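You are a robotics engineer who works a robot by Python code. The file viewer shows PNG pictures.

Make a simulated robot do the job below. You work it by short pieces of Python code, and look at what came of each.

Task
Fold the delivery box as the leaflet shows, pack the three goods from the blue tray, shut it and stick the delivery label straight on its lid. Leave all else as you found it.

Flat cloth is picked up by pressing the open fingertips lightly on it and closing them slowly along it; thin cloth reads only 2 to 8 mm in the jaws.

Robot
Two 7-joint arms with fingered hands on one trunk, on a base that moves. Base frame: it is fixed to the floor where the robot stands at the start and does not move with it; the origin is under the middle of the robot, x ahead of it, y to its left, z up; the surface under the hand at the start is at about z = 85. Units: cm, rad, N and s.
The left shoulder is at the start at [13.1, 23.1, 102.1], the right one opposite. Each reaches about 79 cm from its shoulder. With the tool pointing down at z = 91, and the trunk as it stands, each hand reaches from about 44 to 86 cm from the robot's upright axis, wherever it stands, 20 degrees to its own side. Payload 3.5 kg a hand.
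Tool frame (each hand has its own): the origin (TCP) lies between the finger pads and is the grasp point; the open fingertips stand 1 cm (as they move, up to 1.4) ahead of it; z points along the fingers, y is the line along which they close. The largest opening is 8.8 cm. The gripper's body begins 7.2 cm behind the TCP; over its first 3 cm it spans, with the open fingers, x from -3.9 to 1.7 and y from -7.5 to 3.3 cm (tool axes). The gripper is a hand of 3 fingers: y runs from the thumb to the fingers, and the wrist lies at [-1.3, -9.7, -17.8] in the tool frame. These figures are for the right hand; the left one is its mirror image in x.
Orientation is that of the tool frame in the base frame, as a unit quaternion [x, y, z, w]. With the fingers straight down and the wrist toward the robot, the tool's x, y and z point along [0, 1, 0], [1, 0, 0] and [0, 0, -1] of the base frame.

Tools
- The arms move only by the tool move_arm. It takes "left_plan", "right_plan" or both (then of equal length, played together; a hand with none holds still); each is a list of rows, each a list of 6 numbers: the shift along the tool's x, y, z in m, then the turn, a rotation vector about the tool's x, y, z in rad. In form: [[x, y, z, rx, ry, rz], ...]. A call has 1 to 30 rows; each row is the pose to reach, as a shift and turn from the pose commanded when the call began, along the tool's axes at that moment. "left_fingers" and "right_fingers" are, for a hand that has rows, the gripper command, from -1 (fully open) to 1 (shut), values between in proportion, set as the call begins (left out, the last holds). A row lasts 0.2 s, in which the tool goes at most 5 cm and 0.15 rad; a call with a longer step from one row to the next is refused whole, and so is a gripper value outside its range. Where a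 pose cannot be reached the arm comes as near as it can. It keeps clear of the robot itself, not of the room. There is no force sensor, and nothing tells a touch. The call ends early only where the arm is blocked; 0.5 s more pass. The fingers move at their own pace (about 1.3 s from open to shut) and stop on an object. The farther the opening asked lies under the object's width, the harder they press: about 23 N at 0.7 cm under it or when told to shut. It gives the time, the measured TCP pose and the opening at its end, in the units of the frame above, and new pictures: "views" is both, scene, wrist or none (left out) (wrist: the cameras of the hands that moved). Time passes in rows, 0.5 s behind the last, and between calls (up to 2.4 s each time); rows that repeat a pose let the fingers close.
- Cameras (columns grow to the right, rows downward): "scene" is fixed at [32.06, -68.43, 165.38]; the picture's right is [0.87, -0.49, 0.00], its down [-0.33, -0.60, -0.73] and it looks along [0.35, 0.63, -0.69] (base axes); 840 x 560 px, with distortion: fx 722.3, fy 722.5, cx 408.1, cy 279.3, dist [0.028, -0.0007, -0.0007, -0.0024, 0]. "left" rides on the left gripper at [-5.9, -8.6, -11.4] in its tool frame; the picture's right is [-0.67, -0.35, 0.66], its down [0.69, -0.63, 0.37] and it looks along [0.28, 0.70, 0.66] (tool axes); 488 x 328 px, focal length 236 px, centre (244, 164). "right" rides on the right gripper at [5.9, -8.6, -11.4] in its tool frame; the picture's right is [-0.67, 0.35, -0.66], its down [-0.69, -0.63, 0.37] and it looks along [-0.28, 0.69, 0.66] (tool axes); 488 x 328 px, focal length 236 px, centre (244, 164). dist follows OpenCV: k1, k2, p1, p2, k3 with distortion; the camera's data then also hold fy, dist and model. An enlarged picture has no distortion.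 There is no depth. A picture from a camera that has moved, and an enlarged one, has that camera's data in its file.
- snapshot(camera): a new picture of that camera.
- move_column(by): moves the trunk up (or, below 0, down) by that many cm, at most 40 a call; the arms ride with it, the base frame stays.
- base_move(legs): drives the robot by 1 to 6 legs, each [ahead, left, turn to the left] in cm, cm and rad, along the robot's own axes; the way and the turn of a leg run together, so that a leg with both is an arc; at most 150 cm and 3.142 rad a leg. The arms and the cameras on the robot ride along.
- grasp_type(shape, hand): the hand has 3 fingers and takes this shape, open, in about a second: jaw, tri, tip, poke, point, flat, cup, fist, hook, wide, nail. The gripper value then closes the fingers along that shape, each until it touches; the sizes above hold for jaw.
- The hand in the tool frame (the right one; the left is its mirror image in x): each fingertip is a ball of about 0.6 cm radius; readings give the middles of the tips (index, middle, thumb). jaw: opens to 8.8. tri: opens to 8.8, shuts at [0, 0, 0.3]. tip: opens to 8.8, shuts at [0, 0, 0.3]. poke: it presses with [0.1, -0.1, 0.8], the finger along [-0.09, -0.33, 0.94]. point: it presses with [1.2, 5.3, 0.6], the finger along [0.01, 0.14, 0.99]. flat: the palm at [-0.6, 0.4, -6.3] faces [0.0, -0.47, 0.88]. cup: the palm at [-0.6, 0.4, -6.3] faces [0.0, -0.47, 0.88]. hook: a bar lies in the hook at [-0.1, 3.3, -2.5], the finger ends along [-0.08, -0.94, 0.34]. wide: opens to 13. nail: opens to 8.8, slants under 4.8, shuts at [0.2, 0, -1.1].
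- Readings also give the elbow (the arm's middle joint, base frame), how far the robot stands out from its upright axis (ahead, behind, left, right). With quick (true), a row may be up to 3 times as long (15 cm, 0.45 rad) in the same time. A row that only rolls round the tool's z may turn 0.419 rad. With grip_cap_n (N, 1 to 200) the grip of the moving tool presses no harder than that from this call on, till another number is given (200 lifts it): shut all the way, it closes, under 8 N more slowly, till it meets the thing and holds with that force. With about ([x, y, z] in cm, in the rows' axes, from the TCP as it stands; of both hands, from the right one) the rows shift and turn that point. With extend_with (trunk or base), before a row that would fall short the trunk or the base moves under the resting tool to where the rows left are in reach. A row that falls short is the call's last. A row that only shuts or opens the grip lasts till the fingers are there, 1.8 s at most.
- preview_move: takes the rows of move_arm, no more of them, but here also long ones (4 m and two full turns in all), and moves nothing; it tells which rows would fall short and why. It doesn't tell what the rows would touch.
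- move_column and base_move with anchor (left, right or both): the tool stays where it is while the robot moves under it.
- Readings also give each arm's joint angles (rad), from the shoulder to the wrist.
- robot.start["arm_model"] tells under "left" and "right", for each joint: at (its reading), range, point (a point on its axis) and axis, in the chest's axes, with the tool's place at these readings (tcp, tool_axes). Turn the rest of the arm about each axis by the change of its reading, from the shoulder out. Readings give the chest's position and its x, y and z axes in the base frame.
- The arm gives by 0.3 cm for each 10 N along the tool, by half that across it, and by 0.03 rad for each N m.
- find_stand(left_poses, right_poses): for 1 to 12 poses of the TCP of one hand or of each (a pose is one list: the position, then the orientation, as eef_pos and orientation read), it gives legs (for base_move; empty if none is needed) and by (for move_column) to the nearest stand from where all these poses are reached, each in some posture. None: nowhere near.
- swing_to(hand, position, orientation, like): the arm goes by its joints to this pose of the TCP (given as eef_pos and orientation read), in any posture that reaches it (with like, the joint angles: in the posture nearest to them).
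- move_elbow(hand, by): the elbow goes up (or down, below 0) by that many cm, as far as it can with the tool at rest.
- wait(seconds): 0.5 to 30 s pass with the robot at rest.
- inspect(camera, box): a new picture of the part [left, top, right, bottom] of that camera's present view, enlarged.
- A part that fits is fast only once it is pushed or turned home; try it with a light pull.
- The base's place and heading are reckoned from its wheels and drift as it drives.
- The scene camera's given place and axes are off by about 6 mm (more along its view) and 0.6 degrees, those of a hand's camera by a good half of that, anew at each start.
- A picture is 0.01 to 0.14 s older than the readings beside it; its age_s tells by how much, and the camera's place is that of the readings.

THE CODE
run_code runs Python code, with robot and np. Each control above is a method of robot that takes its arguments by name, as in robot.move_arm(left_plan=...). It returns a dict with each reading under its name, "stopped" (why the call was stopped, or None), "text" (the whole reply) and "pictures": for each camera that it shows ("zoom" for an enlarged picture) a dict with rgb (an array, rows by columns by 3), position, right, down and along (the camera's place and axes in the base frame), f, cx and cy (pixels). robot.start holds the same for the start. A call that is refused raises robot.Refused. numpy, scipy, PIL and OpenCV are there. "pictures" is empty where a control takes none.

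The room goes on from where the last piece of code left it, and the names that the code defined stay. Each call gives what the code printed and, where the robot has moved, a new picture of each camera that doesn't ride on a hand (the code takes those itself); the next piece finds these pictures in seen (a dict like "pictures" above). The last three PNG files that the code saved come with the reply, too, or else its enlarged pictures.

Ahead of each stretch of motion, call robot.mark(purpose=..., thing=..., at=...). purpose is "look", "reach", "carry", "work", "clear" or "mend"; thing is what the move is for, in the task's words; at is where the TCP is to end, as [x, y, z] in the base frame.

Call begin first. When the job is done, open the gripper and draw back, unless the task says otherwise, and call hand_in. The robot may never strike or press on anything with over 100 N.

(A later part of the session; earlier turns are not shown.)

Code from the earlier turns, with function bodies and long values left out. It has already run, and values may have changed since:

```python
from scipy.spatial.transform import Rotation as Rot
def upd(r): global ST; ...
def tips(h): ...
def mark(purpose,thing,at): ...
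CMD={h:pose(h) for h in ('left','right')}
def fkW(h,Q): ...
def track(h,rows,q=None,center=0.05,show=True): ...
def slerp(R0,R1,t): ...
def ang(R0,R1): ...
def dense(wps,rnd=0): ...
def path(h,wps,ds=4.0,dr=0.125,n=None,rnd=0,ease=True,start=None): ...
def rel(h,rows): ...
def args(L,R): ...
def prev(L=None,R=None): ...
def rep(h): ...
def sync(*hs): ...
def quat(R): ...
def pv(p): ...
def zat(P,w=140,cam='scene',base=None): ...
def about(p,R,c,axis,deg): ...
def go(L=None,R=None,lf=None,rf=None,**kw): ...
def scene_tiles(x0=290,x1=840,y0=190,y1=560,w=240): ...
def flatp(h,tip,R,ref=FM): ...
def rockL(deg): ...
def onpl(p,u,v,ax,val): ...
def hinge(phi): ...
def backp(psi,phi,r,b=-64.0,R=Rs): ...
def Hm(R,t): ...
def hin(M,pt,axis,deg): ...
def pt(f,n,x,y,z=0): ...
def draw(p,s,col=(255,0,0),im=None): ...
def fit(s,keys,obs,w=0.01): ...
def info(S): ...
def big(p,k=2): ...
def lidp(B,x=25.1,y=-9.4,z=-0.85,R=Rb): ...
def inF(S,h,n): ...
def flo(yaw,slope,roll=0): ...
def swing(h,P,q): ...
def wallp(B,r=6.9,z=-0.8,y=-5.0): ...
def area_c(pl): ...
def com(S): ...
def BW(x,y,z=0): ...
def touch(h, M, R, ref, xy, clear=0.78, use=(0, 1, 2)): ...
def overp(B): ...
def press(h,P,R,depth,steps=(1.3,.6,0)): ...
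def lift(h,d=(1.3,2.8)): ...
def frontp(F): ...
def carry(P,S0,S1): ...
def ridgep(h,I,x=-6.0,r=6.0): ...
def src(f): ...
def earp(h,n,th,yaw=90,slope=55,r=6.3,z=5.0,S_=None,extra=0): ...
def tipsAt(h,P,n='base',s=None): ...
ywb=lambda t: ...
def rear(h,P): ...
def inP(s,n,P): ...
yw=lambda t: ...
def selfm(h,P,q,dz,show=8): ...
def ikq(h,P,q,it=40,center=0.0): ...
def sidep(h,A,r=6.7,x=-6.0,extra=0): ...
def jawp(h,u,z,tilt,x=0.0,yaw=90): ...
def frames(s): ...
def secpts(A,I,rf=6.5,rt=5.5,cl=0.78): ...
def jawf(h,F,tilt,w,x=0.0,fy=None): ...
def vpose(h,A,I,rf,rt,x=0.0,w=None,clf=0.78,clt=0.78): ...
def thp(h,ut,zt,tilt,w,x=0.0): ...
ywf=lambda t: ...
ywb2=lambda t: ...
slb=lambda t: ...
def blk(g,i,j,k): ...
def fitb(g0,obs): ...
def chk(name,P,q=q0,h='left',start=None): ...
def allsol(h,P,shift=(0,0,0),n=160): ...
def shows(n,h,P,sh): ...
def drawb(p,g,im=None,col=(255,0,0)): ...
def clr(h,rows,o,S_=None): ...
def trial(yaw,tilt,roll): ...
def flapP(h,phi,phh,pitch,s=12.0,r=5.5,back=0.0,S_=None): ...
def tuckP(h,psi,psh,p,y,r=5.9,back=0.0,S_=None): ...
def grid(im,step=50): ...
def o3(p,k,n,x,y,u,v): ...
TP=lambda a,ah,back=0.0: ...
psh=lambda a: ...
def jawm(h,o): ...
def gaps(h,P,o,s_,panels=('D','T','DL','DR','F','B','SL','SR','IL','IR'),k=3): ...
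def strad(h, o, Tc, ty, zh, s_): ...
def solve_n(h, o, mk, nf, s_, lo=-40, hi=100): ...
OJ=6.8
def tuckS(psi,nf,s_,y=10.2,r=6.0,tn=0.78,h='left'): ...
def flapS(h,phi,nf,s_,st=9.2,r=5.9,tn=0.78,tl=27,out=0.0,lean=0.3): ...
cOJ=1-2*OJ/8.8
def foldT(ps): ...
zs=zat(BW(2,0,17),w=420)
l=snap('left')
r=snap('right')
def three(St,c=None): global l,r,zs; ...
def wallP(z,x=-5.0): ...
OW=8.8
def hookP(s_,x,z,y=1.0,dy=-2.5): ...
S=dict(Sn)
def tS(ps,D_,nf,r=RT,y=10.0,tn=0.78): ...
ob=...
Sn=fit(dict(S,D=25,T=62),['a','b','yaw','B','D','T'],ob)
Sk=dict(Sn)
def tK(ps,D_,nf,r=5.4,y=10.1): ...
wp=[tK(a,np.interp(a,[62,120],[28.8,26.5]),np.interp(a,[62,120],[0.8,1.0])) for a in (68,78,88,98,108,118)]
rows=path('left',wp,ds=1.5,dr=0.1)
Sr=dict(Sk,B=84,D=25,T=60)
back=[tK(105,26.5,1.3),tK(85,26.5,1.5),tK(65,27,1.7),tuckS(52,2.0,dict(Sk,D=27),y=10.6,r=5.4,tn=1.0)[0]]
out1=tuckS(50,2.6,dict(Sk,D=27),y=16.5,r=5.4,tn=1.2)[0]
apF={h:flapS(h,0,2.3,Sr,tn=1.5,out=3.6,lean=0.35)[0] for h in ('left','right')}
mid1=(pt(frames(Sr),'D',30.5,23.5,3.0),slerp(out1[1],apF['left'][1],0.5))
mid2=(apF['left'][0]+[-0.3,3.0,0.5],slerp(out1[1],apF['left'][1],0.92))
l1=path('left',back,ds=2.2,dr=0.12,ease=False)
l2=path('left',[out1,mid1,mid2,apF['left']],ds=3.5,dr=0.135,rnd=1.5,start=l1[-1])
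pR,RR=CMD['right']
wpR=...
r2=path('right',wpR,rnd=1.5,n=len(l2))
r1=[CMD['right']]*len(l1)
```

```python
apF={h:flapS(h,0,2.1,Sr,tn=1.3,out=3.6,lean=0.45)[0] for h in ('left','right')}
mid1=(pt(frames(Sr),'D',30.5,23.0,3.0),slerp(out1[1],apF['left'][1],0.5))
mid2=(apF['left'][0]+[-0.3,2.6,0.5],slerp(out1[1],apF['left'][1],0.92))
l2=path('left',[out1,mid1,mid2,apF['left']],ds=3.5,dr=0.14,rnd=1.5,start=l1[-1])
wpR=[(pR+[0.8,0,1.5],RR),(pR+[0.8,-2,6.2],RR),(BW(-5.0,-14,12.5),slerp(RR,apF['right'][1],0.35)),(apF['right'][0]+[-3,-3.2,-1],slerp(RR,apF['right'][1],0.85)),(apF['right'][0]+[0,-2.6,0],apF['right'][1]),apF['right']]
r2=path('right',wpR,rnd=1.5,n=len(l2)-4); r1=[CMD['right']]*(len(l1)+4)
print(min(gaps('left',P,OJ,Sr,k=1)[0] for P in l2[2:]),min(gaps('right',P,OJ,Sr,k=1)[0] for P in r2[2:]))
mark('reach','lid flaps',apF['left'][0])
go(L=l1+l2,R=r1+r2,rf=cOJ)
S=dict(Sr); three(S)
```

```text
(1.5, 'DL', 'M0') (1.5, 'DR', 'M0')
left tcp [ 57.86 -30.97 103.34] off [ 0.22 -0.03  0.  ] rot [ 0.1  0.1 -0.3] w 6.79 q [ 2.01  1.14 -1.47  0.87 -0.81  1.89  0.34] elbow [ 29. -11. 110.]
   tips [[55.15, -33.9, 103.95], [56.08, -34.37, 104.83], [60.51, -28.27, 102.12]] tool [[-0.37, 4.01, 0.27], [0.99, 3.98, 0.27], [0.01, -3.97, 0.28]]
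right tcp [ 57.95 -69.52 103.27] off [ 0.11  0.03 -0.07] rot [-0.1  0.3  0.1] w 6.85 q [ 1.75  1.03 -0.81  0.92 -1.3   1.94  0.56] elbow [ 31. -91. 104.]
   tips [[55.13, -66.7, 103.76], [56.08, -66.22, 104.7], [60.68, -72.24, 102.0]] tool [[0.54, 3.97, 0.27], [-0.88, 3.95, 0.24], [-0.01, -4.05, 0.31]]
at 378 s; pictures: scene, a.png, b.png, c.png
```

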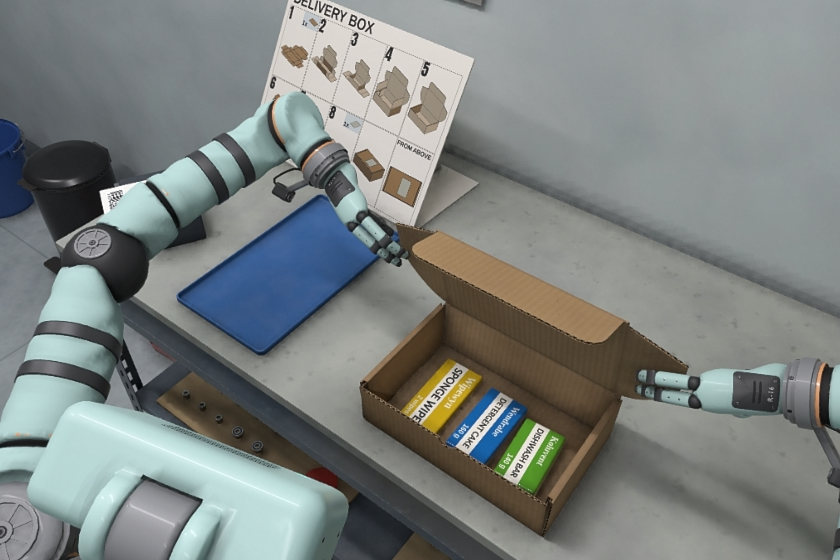

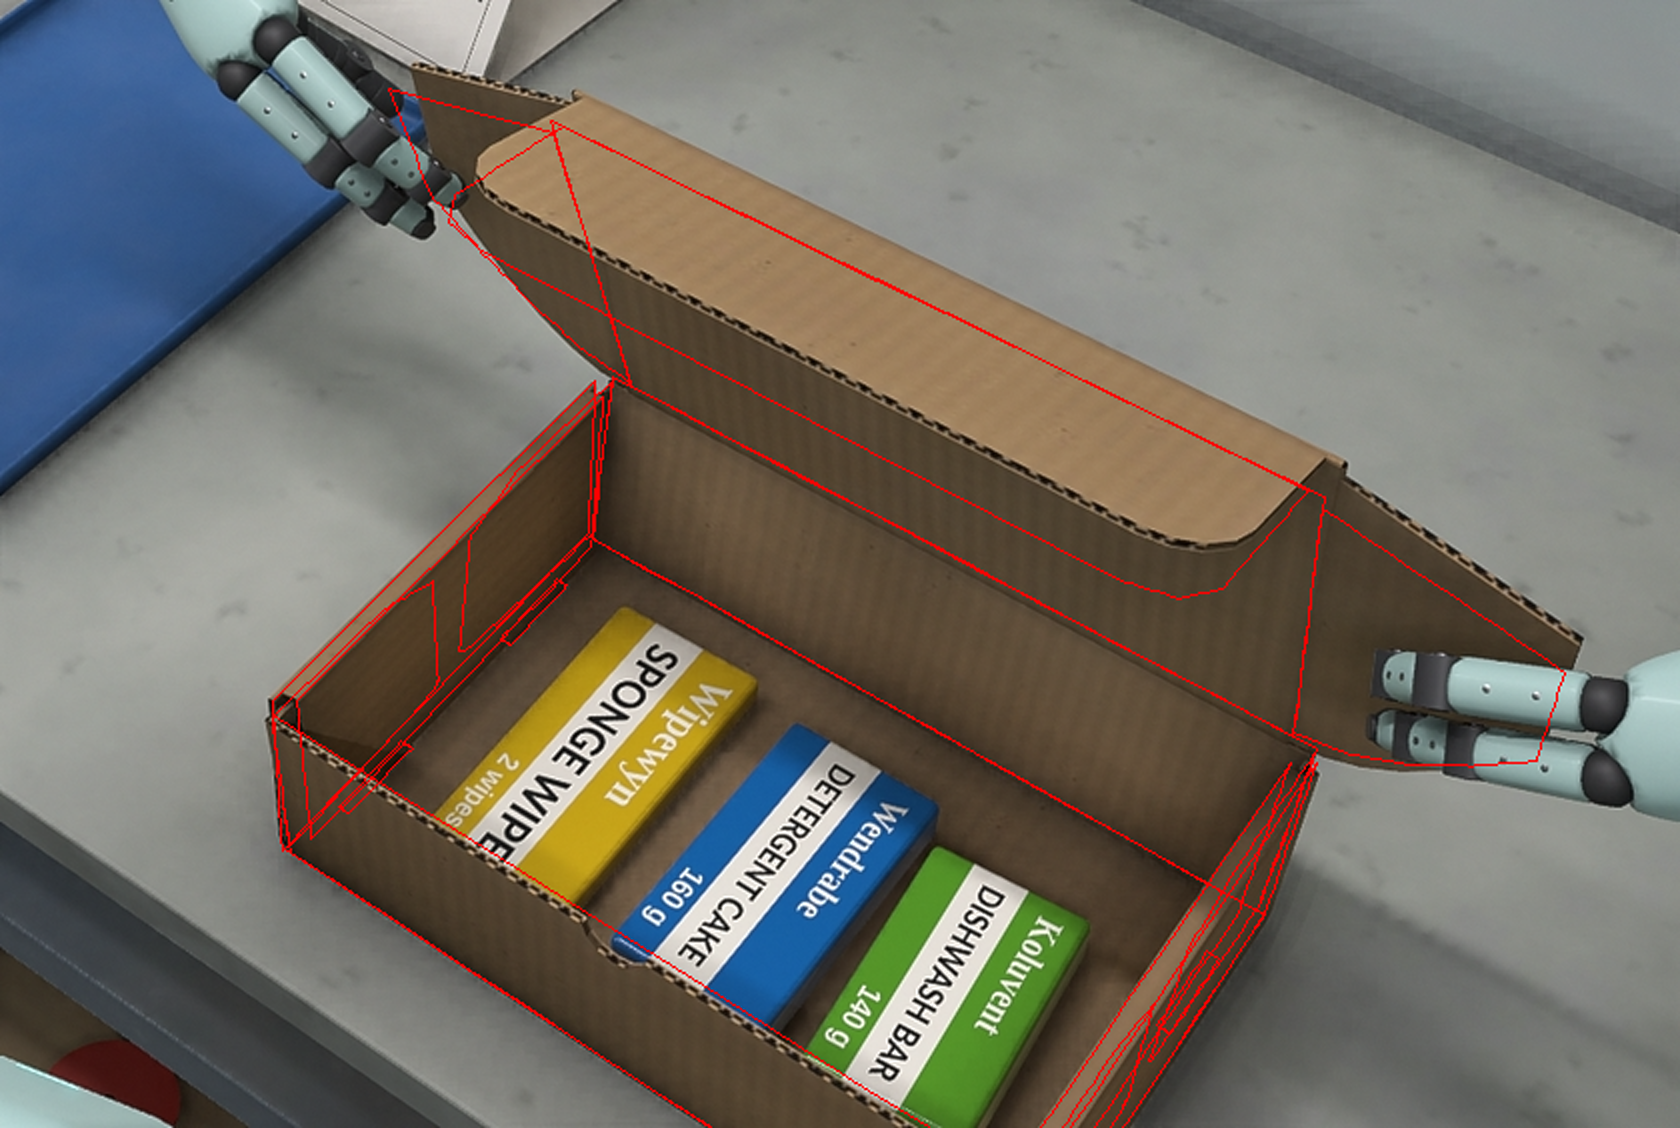

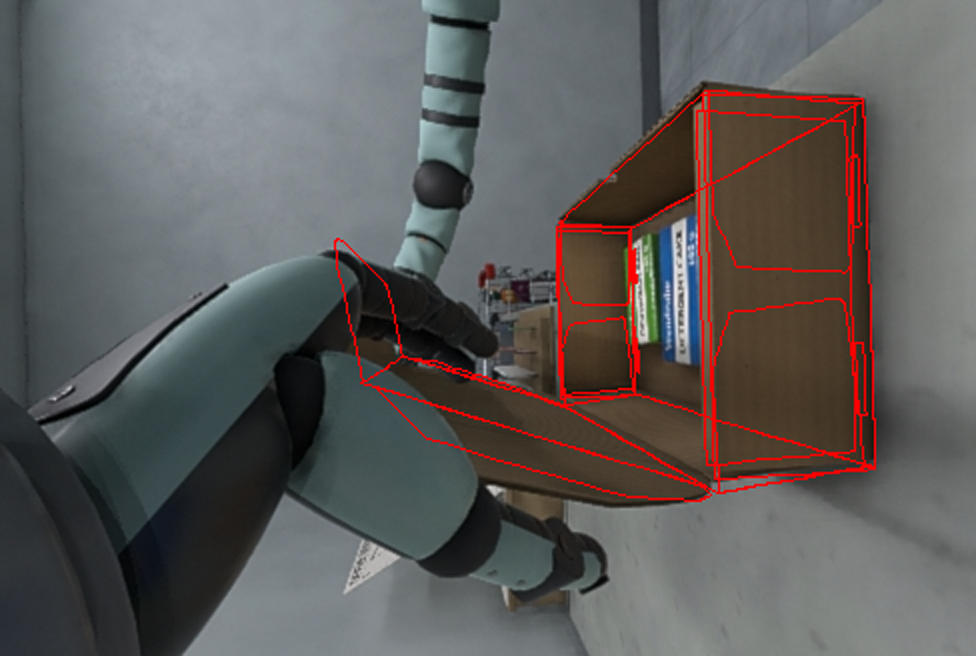

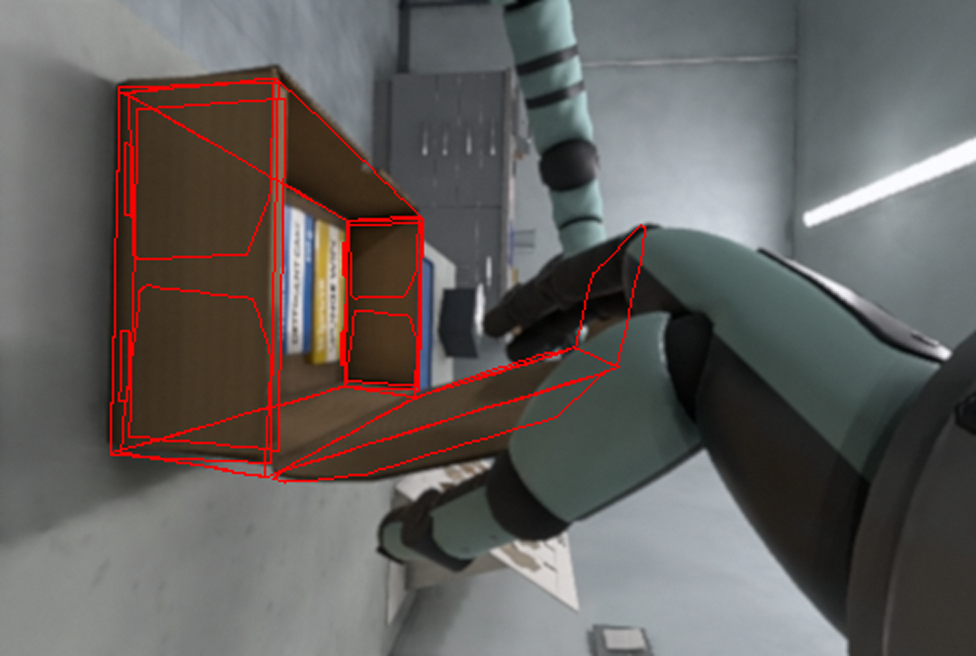

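```python
ob=[o3(zs,2,'SL',-8.8,21.65,270,699),o3(zs,2,'SL',-8.8,13.6,285,848),o3(zs,2,'SR',8.8,-21.65,1318,770),o3(zs,2,'SL',8.8,21.65,596,385),o3(zs,2,'F',-16.57,13.35,268,722),
    o3(zs,2,'DL',30.3,19.55,412,68),o3(zs,2,'D',33.47,12.55,573,95),o3(zs,2,'D',33.47,-12.55,1342,469),o3(zs,2,'DR',30.3,-19.55,1579,645),o3(zs,2,'T',40.55,10.2,482,193),o3(zs,2,'T',40.55,-10,1160,542),
    o3(l,2,'SL',-8.8,21.65,706,90),o3(l,2,'SL',-8.8,13.6,860,97),o3(l,2,'SL',8.8,13.6,873,465),o3(l,2,'SL',8.8,21.65,716,470),o3(l,2,'F',-16.57,13.35,704,82),o3(l,2,'DL',23.9,19.55,632,506),
    o3(r,2,'SR',-8.8,-21.65,274,76),o3(r,2,'SR',-8.8,-13.6,118,82),o3(r,2,'SR',8.8,-13.6,112,448),o3(r,2,'F',-16.57,-13.35,276,66),o3(r,2,'DR',23.9,-19.55,362,480)]
Sn=fit(dict(S,D=20,T=55,B=85),['a','b','yaw','F','B','D','T'],ob)
for h,n in (('left','DL'),('right','DR')): print([np.round(inP(Sn,n,t),2) for t in tips(h)])
S=dict(Sn); D0=S['D']; TH=180-S['B']-D0; print('theta',TH)
def sD(th): return dict(S,D=180-S['B']-th)
def fl(h,ph,th,nf,ln,tn=0.78,out=0.0,r=5.6): return flapS(h,ph,nf,sD(th),st=9.4,r=r,tn=tn,out=out,lean=ln,tl=25)[0]
W={}
for h in ('left','right'):
    a1=[fl(h,0,TH,1.9,0.42,tn=1.8,out=2.4),fl(h,0,TH,1.3,0.38,tn=1.6)]
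    f1=[fl(h,3,TH+1,0.7,0.36,tn=1.1),fl(h,15,TH+3,0.65,0.33,tn=1.0),fl(h,30,TH+5,0.7,0.3,tn=0.9),fl(h,45,TH+6,0.75,0.25),fl(h,55,TH+6,0.78,0.22)]
    rA=path(h,a1,ds=1.8,rnd=1.0,n=4); rF=path(h,f1,start=rA[-1],n=8); W[h]=(rA,rF)
    print(h,[gaps(h,P,OJ,S,k=1)[0] for P in rA]); o=track(h,rA+rF,show=3)
    print(max(ang(a[1],b[1]) for a,b in zip((rA+rF)[1:],(rA+rF)[:-1])))
prev(L=sum(W['left'],[]),R=sum(W['right'],[]))
```

```text
{'a': 52.41, 'b': -50.35, 'yaw': 0.07, 'F': 85.3, 'B': 84.15, 'D': 20.55, 'T': 59.26} res mm [1.8 2.7 0.9 0.3 1.1 1.4 0.2 1.  1.9 5.6 3.8 1.2 1.6 0.5 2.6 0.4 4.9 2.2 0.9 1.5 1.1 2.1]
[array([28.9, 16.4,  3.7]), array([29.5, 16. ,  2.6]), array([25.7, 22.1, -1. ])]
[array([ 28.7, -16.4,   3.8]), array([ 29.4, -15.9,   2.7]), array([ 25.6, -21.9,  -1.1])]
theta 75.30548058725091
left [(1.5, 'DL', 'T0'), (1.0, 'DL', 'T0'), (0.7, 'DL', 'T1'), (0.3, 'DL', 'T1h')]
0 [ 2.03  1.04 -1.49  0.72 -0.88  2.01  0.3 ] err 0.00 elbow [ 31. -14. 110.] wrist [ 59. -15. 115.]
3 [ 2.03  1.02 -1.43  0.8  -0.86  1.82  0.56] err 0.00 elbow [ 31. -15. 110.] wrist [ 59. -19. 116.]
6 [ 1.96  1.21 -1.34  1.19 -0.73  1.27  1.08] err 0.00 elbow [ 28. -10. 109.] wrist [ 55. -19. 115.]
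9 [ 2.    1.35 -1.41  1.52 -0.76  0.77  1.7 ] err 0.00 elbow [ 25.  -7. 110.] wrist [ 49. -21. 114.]
11 [ 2.11  1.39 -1.54  1.66 -0.87  0.55  2.09] err 0.00 elbow [ 24.  -7. 112.] wrist [ 47. -23. 114.]
0.12370519372463096
right [(1.4, 'DR', 'T0'), (1.0, 'DR', 'T0'), (0.6, 'DR', 'T1h'), (0.3, 'DR', 'T1h')]
0 [ 1.83  0.96 -0.9   0.78 -1.34  2.03  0.49] err 0.00 elbow [ 32. -88. 106.] wrist [ 59. -86. 115.]
3 [ 1.84  0.94 -0.89  0.86 -1.29  1.85  0.75] err 0.00 elbow [ 33. -88. 106.] wrist [ 59. -82. 116.]
6 [ 1.69  1.07 -0.78  1.22 -1.22  1.38  1.31] err 0.00 elbow [ 30. -92. 103.] wrist [ 55. -82. 115.]
9 [ 1.65  1.2  -0.82  1.54 -1.34  0.96  2.  ] err 0.00 elbow [ 28. -95. 104.] wrist [ 50. -79. 114.]
11 [ 1.7   1.26 -0.91  1.67 -1.49  0.8   2.41] err 0.00 elbow [ 27. -96. 105.] wrist [ 47. -78. 114.]
0.12370519372463157
every row is in reach
left fingertips at the last pose, as now bent (base frame): [[69.8, -14.6, 105.2], [70.6, -13.6, 105.7], [65.6, -8.7, 101.6]]
right fingertips at the last pose, as now bent (base frame): [[77.0, -32.0, 105.0], [78.3, -32.1, 105.5], [78.2, -39.1, 101.4]]
at 378 s; pictures: scene
```

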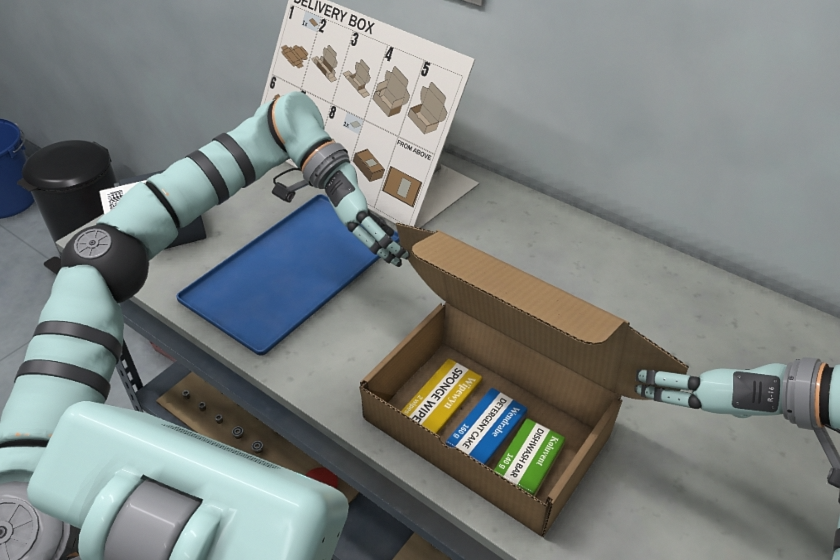

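```python
mark('work','lid flaps',W['left'][1][-1][0])
go(L=sum(W['left'],[]),R=sum(W['right'],[]))
St=dict(sD(TH+6),DL=55,DR=55); three(St)
```

```text
left tcp [ 57.25 -37.3  103.75] off [-0.01 -0.04  0.02] rot [ 0.1 -0.1 -0.2] w 6.44 q [ 2.28  1.4  -1.74  1.68 -0.69  0.49  1.99] elbow [ 23.  -7. 114.]
   tips [[58.08, -40.95, 105.27], [59.3, -40.34, 105.57], [56.3, -34.01, 101.71]] tool [[-0.37, 4.01, 0.27], [1.01, 3.94, 0.45], [-0.07, -3.98, 0.2]]
right tcp [ 57.36 -63.54 103.62] off [ 0.06 -0.11 -0.11] rot [ 0.  -0.   0.1] w 6.58 q [ 1.61  1.22 -0.76  1.68 -1.61  0.9   2.42] elbow [ 28. -96. 103.]
   tips [[58.03, -59.85, 105.07], [59.19, -60.49, 105.57], [56.43, -66.78, 101.64]] tool [[0.54, 3.97, 0.27], [-0.88, 3.95, 0.24], [0.05, -3.91, 0.17]]
at 381 s; pictures: scene, a.png, b.png, c.png
```

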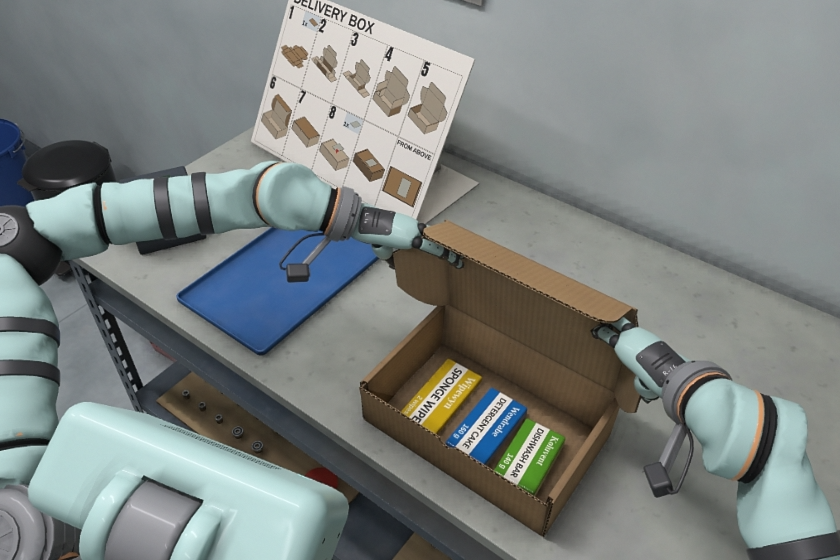

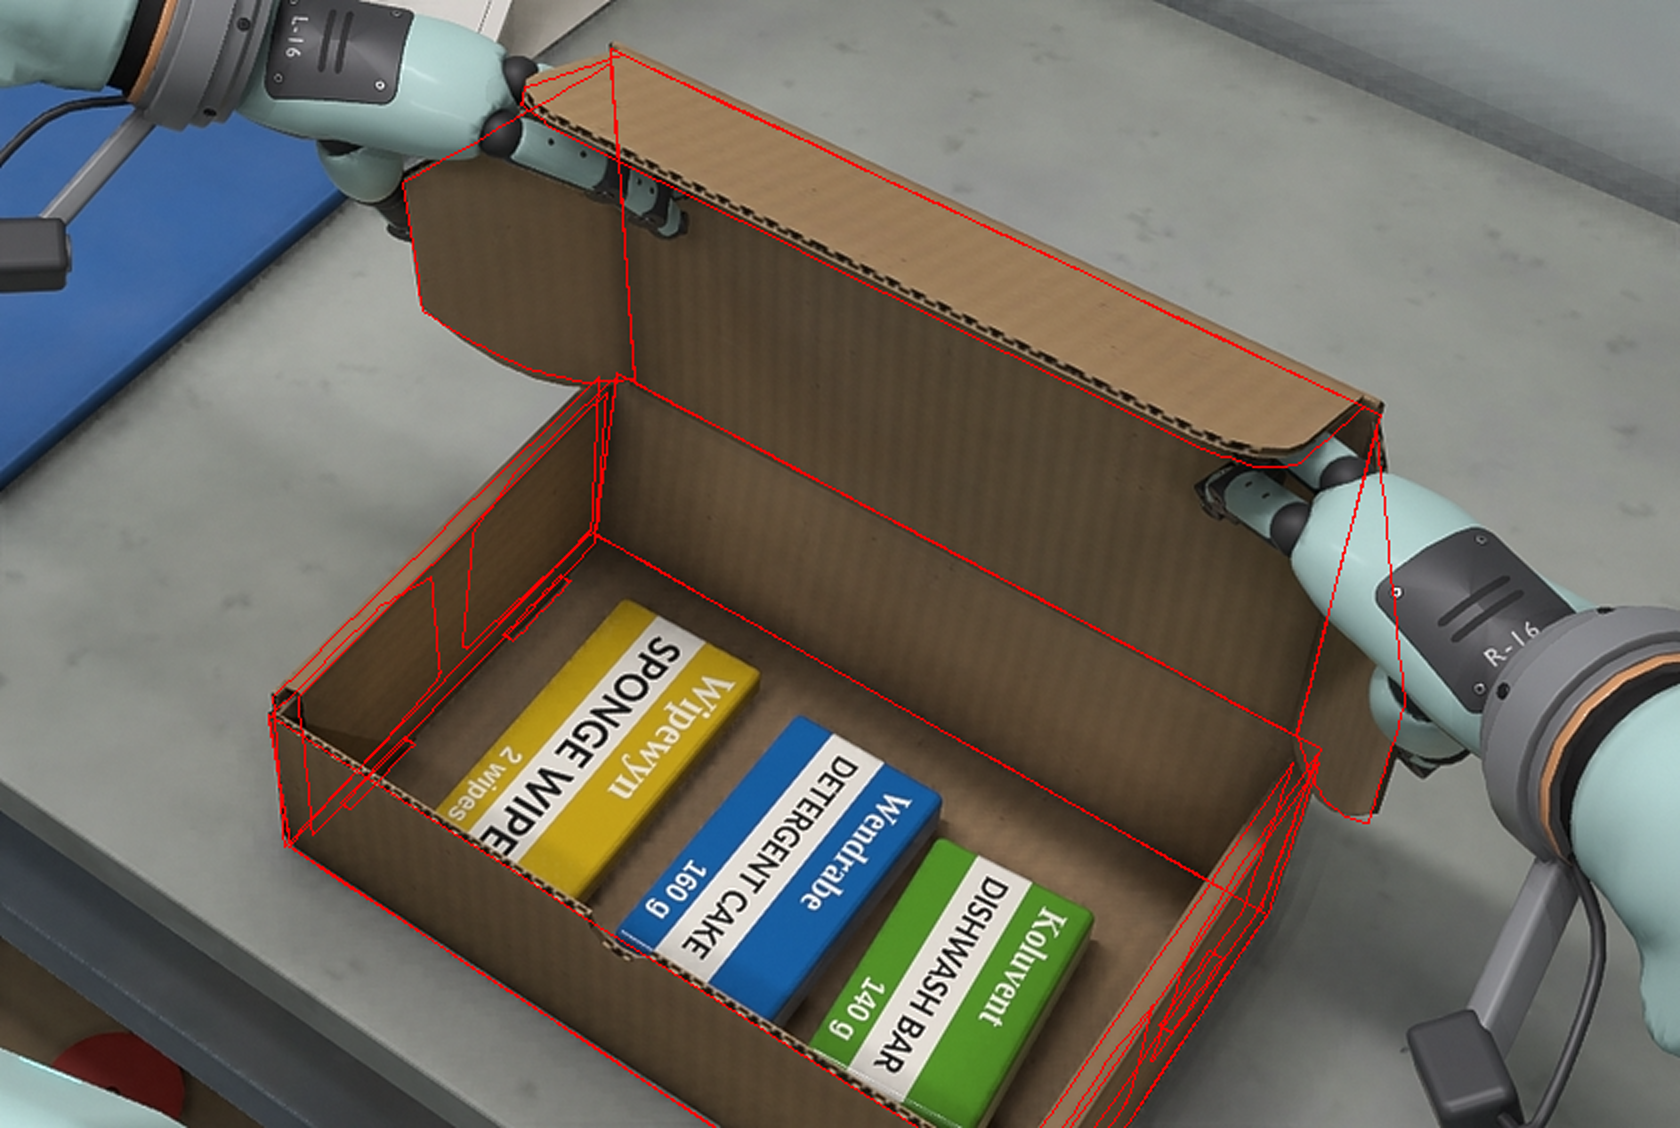

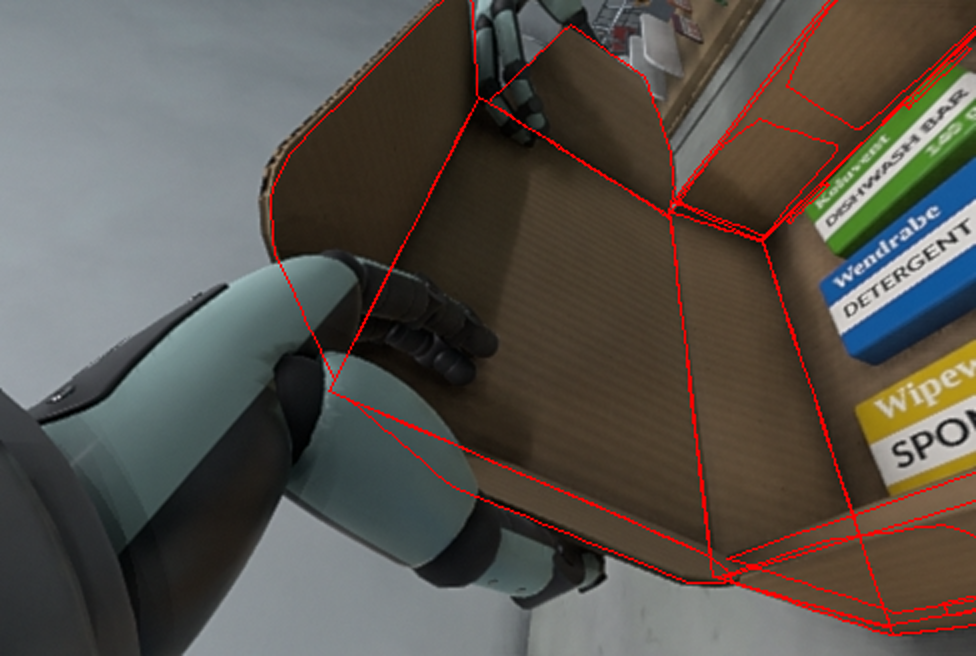

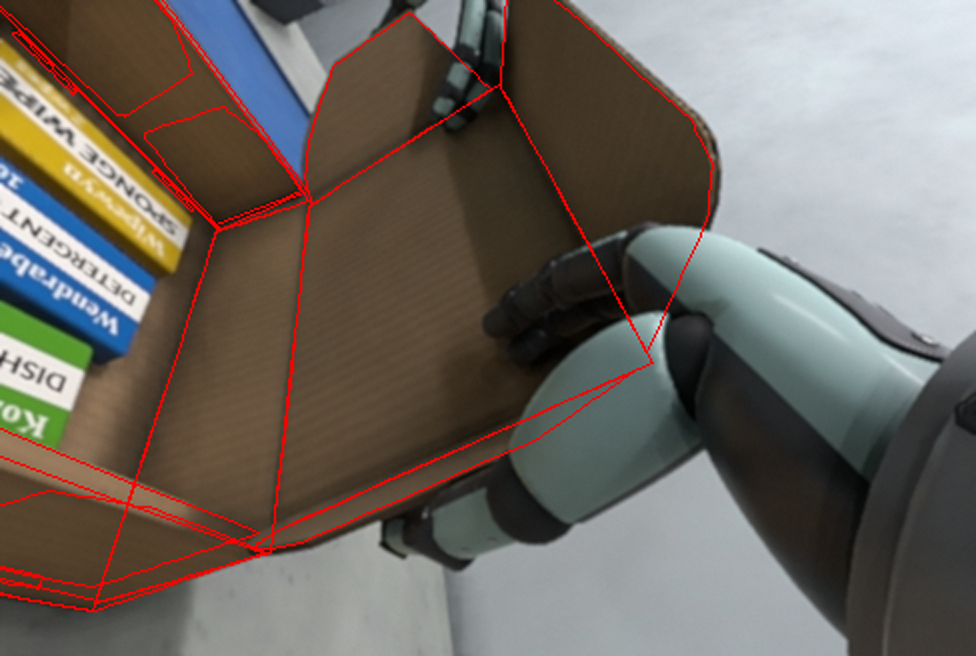

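```python
def fl(h,ph,th,nf,ln,tn=0.78,out=0.0,r=5.6,tl=25,st=9.4): return flapS(h,ph,nf,sD(th),st=st,r=r,tn=tn,out=out,lean=ln,tl=tl)[0]
for tl_ in (25,32):
  for ln in (0.0,0.15,0.3):
    for nf in (1.0,1.8):
        print(tl_,ln,nf,gaps('left',fl('left',102,80,nf,ln,tl=tl_),OJ,dict(sD(80),DL=102,DR=102,T=58),panels=('T','D','DL'),k=4))
```

```text
25 0.0 1.0 [(-0.3, 'T', 'palm'), (-0.0, 'DL', 'T0'), (0.3, 'D', 'M1'), (0.3, 'T', 'M2')]
25 0.0 1.8 [(-0.3, 'T', 'palm'), (0.0, 'DL', 'T0'), (0.7, 'T', 'M2'), (0.8, 'DL', 'T1')]
25 0.15 1.0 [(-0.0, 'DL', 'T0'), (0.3, 'T', 'palm'), (0.4, 'D', 'M0'), (0.5, 'D', 'M1')]
25 0.15 1.8 [(0.0, 'DL', 'T0'), (0.3, 'T', 'palm'), (0.7, 'DL', 'T1'), (0.9, 'T', 'M2')]
25 0.3 1.0 [(0.0, 'DL', 'T0'), (0.4, 'D', 'M0'), (0.5, 'DL', 'T1'), (0.7, 'D', 'M1')]
25 0.3 1.8 [(0.0, 'DL', 'T0'), (0.6, 'DL', 'T1'), (0.9, 'DL', 'T1h'), (1.1, 'DL', 'T2h')]
32 0.0 1.0 [(-0.1, 'T', 'M2'), (0.0, 'DL', 'T0'), (0.4, 'D', 'M0'), (0.4, 'D', 'M1')]
32 0.0 1.8 [(0.0, 'DL', 'T0'), (0.2, 'T', 'M2'), (0.5, 'T', 'palm'), (0.6, 'T', 'M2h')]
32 0.15 1.0 [(0.0, 'DL', 'T0'), (0.1, 'T', 'M2'), (0.4, 'D', 'M0'), (0.6, 'D', 'M1')]
32 0.15 1.8 [(0.0, 'DL', 'T0'), (0.4, 'T', 'M2'), (0.8, 'DL', 'T1'), (0.9, 'T', 'M2h')]
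32 0.3 1.0 [(0.0, 'DL', 'T0'), (0.3, 'T', 'M2'), (0.4, 'D', 'M0'), (0.6, 'DL', 'T1')]
32 0.3 1.8 [(-0.0, 'DL', 'T0'), (0.7, 'DL', 'T1'), (0.7, 'T', 'M2'), (1.1, 'DL', 'T1h')]
at 381 s; pictures: none, as the robot has not moved
```

```python
TB=TH+6
for h in ('left','right'):
    f2=[fl(h,68,TB,0.9,0.22,tl=26),fl(h,82,TB,1.15,0.21,tl=27),fl(h,94,TB,1.35,0.2,tl=27),fl(h,103,TB-1,1.5,0.2,tl=27)]
    f3=[fl(h,103,th,1.5,0.2,tl=27) for th in (74,68,62)]
    f4=[fl(h,np.interp(th,[46,62],[97,103]),th,1.5,0.2,tl=27) for th in (56,50,45)]
    r2=path(h,f2,n=5); r3=path(h,f3,n=5,start=r2[-1]); r4=path(h,f4,n=5,start=r3[-1]); W[h]=(r2,r3,r4)
    o=track(h,r2+r3+r4,show=2)
    print(gaps(h,r4[-1],OJ,dict(sD(45),DL=97,DR=97),panels=('SL','SR','IL','IR','F','T'),k=3))
prev(L=sum(W['left'],[]),R=sum(W['right'],[]))
```

```text
0 [ 2.28  1.39 -1.76  1.69 -0.72  0.44  2.06] err 0.00 elbow [ 23.  -7. 114.] wrist [ 46. -24. 114.]
2 [ 2.48  1.36 -2.01  1.8  -0.81  0.19  2.41] err 0.00 elbow [ 22.  -8. 117.] wrist [ 44. -26. 113.]
4 [ 2.53  1.31 -2.07  1.83 -0.74  0.12  2.41] err 0.00 elbow [ 22. -10. 118.] wrist [ 44. -28. 113.]
6 [ 2.58  1.34 -2.17  1.96 -0.59 -0.12  2.28] err 0.00 elbow [ 21.  -9. 118.] wrist [ 42. -28. 111.]
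8 [ 2.46  1.41 -2.09  2.09 -0.45 -0.34  2.04] err 0.00 elbow [ 21.  -7. 116.] wrist [ 39. -28. 107.]
10 [ 2.29  1.45 -1.93  2.15 -0.4  -0.41  1.89] err 0.00 elbow [ 22.  -6. 114.] wrist [ 38. -28. 105.]
12 [ 2.05  1.48 -1.76  2.22 -0.51 -0.57  1.85] err 0.00 elbow [ 22.  -5. 110.] wrist [ 36. -28. 102.]
14 [ 1.89  1.48 -1.66  2.25 -0.63 -0.66  1.84] err 0.00 elbow [ 22.  -4. 108.] wrist [ 36. -27.  99.]
[(0.7, 'T', 'M2'), (0.7, 'T', 'palm'), (1.0, 'T', 'M2h')]
0 [ 1.62  1.21 -0.78  1.7  -1.66  0.87  2.5 ] err 0.00 elbow [ 27. -96. 103.] wrist [ 46. -77. 114.]
2 [ 1.61  1.21 -0.79  1.81 -1.92  0.82  2.85] err 0.00 elbow [ 27. -96. 103.] wrist [ 44. -75. 113.]
4 [ 1.58  1.13 -0.72  1.82 -2.03  0.88  2.87] err 0.00 elbow [ 29. -94. 102.] wrist [ 44. -73. 113.]
6 [ 1.42  1.09 -0.57  1.95 -2.24  0.89  2.89] err 0.00 elbow [ 28. -95.  98.] wrist [ 42. -73. 111.]
8 [ 1.21  0.96 -0.38  2.08 -2.47  0.93  2.8 ] err 0.00 elbow [ 27. -94.  92.] wrist [ 39. -73. 107.]
10 [ 1.09  0.83 -0.26  2.12 -2.56  1.    2.64] err 0.00 elbow [ 27. -92.  87.] wrist [ 38. -73. 105.]
12 [ 0.93  0.68 -0.17  2.19 -2.63  0.94  2.45] err 0.00 elbow [ 24. -90.  82.] wrist [ 36. -73. 102.]
14 [ 0.83  0.56 -0.12  2.22 -2.62  0.89  2.25] err 0.00 elbow [ 22. -88.  78.] wrist [ 36. -73.  99.]
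[(0.7, 'T', 'M2'), (0.7, 'T', 'palm'), (1.0, 'T', 'M2h')]
every row is in reach
left fingertips at the last pose, as now bent (base frame): [[64.5, -20.3, 100.3], [64.8, -19.2, 101.2], [62.2, -14.2, 95.7]]
right fingertips at the last pose, as now bent (base frame): [[69.2, -31.7, 100.1], [70.0, -32.2, 101.1], [71.9, -37.6, 95.6]]
at 381 s; pictures: scene
```

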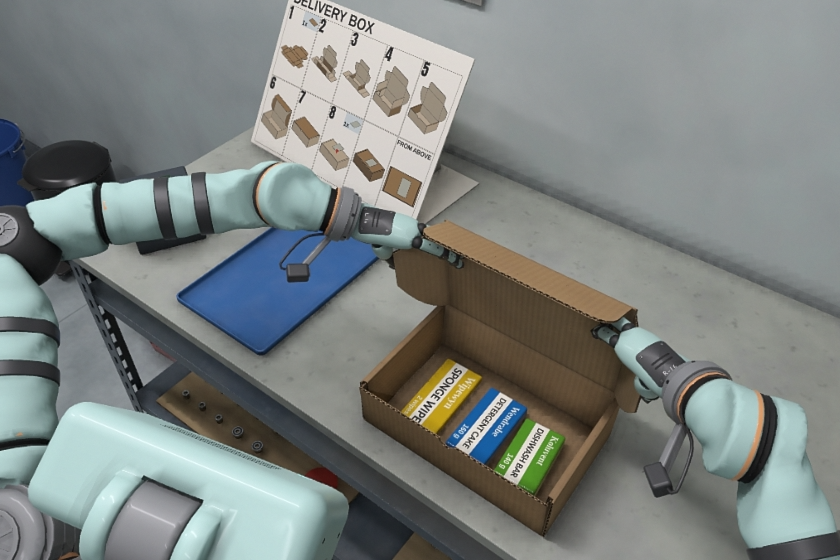

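```python
mark('work','lid flaps',W['left'][0][-1][0])
upd(robot.move_elbow(hand='right',by=11)); rep('right')
o=track('right',sum(W['right'],[]),show=4)
go(L=W['left'][0],R=W['right'][0])
St=dict(sD(TB-1),DL=103,DR=103); three(St)
```

```text
right tcp [ 57.39 -63.54 103.65] off [ 0.09 -0.12 -0.08] rot [ 0.  -0.   0.2] w 6.69 q [ 2.28  1.36 -1.72  1.7  -0.79  0.46  2.13] elbow [ 24. -95. 114.]
   tips [[58.05, -59.85, 105.1], [59.22, -60.49, 105.6], [56.5, -66.91, 101.6]] tool [[0.54, 3.97, 0.27], [-0.88, 3.95, 0.24], [-0.01, -4.04, 0.21]]
0 [ 2.31  1.36 -1.76  1.71 -0.83  0.4   2.22] err 0.00 elbow [ 24. -95. 114.] wrist [ 46. -77. 114.]
4 [ 2.62  1.24 -2.16  1.83 -0.73  0.05  2.5 ] err 0.00 elbow [ 23. -91. 119.] wrist [ 44. -73. 113.]
8 [ 2.52  1.34 -2.13  2.1  -0.34 -0.41  2.02] err 0.00 elbow [ 23. -94. 117.] wrist [ 39. -73. 107.]
12 [ 2.12  1.42 -1.8   2.24 -0.39 -0.64  1.79] err 0.00 elbow [ 24. -97. 111.] wrist [ 36. -73. 102.]
14 [ 1.95  1.42 -1.69  2.27 -0.5  -0.73  1.77] err 0.00 elbow [ 24. -98. 108.] wrist [ 36. -73.  99.]
left tcp [ 55.93 -41.27 103.55] off [-0.06  0.09 -0.04] rot [-0.1  0.  -0.2] w 6.75 q [ 2.57  1.33 -2.09  1.85 -0.77  0.12  2.45] elbow [ 22.  -9. 118.]
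   tips [[57.15, -44.69, 105.3], [58.22, -44.02, 105.76], [54.69, -38.08, 101.27]] tool [[-0.37, 4.01, 0.27], [0.97, 4.08, 0.29], [0.05, -4.11, 0.2]]
right tcp [ 55.98 -59.55 103.56] off [-0.03 -0.22 -0.03] rot [-0.1  0.2 -0.2] w 7.03 q [ 2.64  1.25 -2.17  1.85 -0.88  0.04  2.67] elbow [ 23. -92. 120.]
   tips [[57.07, -56.06, 105.22], [58.14, -56.86, 105.7], [54.77, -62.68, 101.21]] tool [[0.54, 3.97, 0.27], [-0.88, 3.95, 0.24], [-0.03, -4.09, 0.32]]
at 384 s; pictures: scene, a.png, b.png, c.png
```

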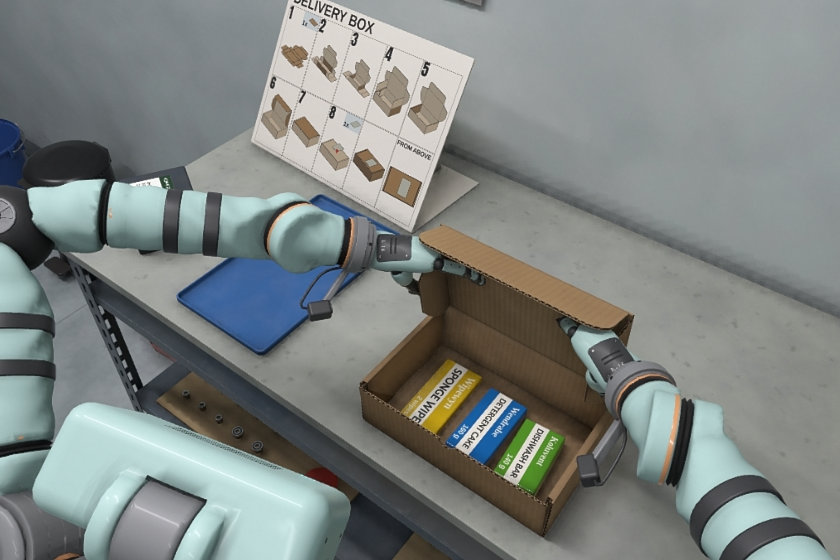

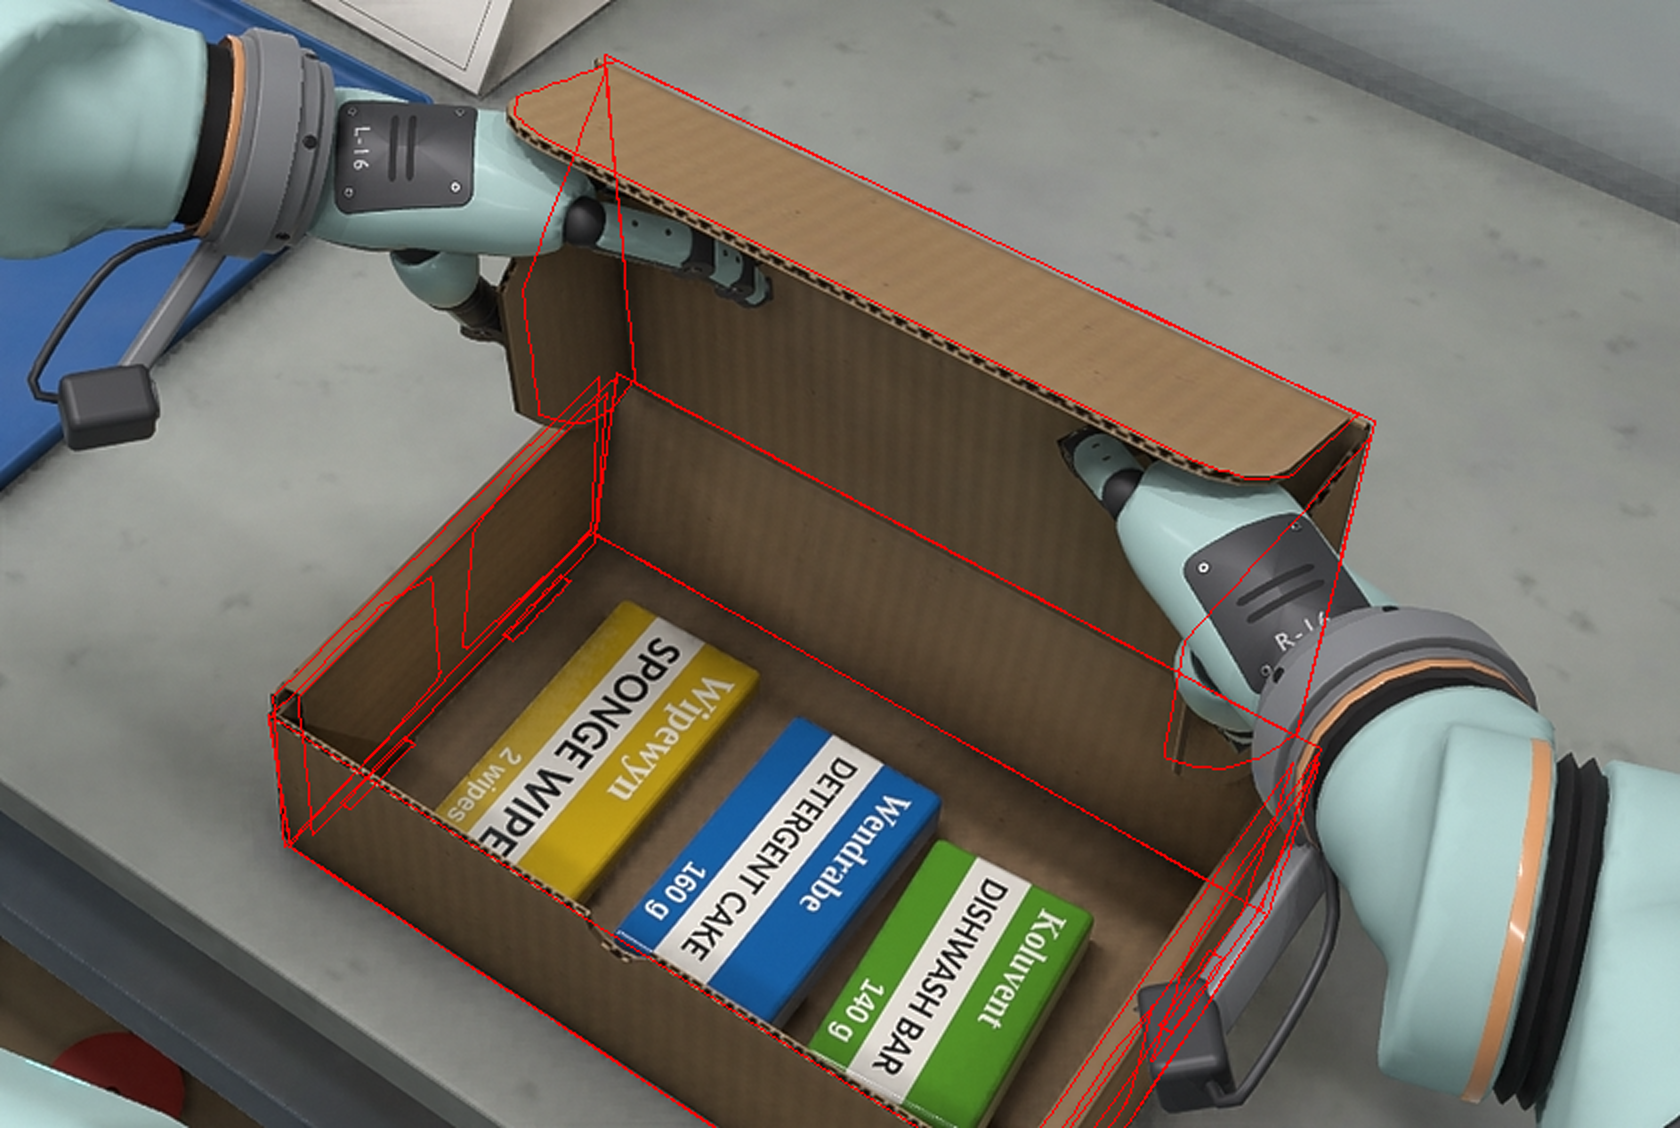

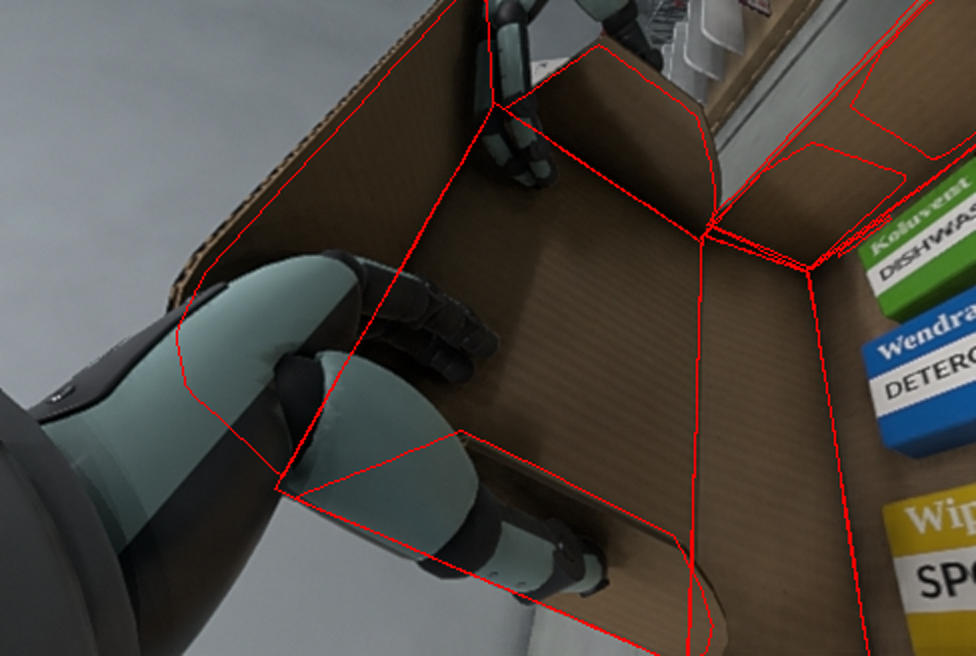

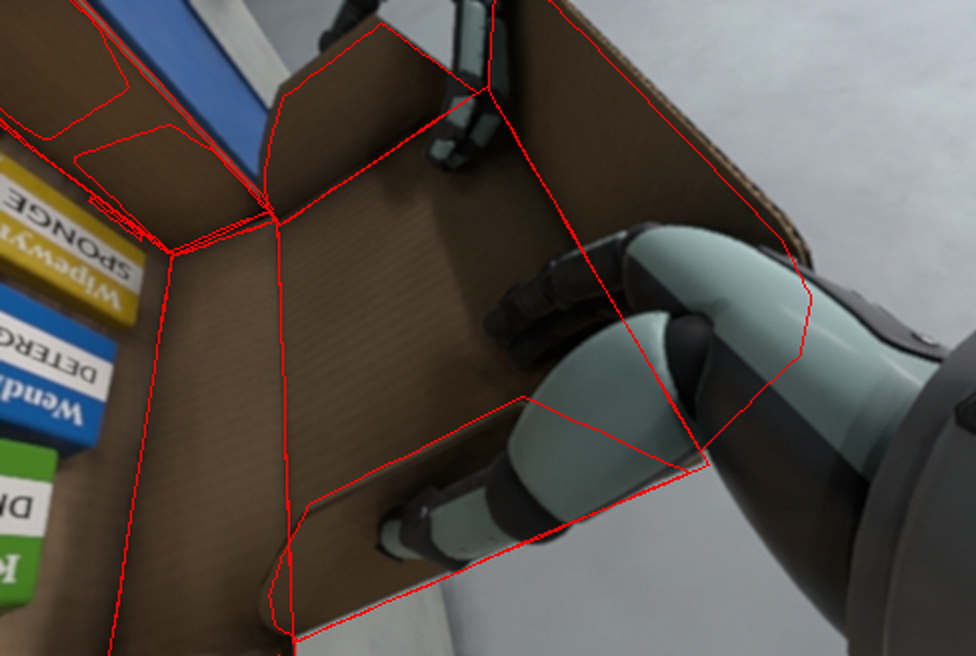

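```python
for h in ('left','right'):
    W[h]=path(h,[fl(h,105,76,1.5,0.2,tl=27),fl(h,106,69,1.5,0.2,tl=27),fl(h,106,62,1.5,0.2,tl=27)],n=6)
t=robot.preview_move(**args(W['left'],W['right']))['text']; assert t.startswith('every'),t
mark('work','lid',W['left'][-1][0])
go(L=W['left'],R=W['right'])
St=dict(sD(62),DL=100,DR=100); three(St)
```

```text
left tcp [ 53.04 -41.64 101.08] off [ 0.07  0.02 -0.12] rot [0.  0.1 0.2] w 6.52 q [ 2.62  1.37 -2.28  2.13 -0.58 -0.45  2.25] elbow [ 21.  -8. 118.]
   tips [[53.66, -45.08, 103.11], [54.53, -44.4, 103.88], [52.48, -38.61, 98.53]] tool [[-0.37, 4.01, 0.27], [0.97, 4.08, 0.29], [-0.1, -3.99, 0.19]]
right tcp [ 52.95 -59.09 101.  ] off [-0.04 -0.06 -0.2 ] rot [-0.3 -0.1 -0.1] w 6.61 q [ 2.72  1.23 -2.42  2.13 -0.54 -0.58  2.38] elbow [ 22. -91. 121.]
   tips [[53.44, -55.58, 102.9], [54.3, -56.38, 103.7], [52.46, -62.13, 98.45]] tool [[0.54, 3.97, 0.27], [-0.88, 3.95, 0.24], [0.08, -4.0, 0.23]]
at 386 s; pictures: scene, a.png, b.png, c.png
```

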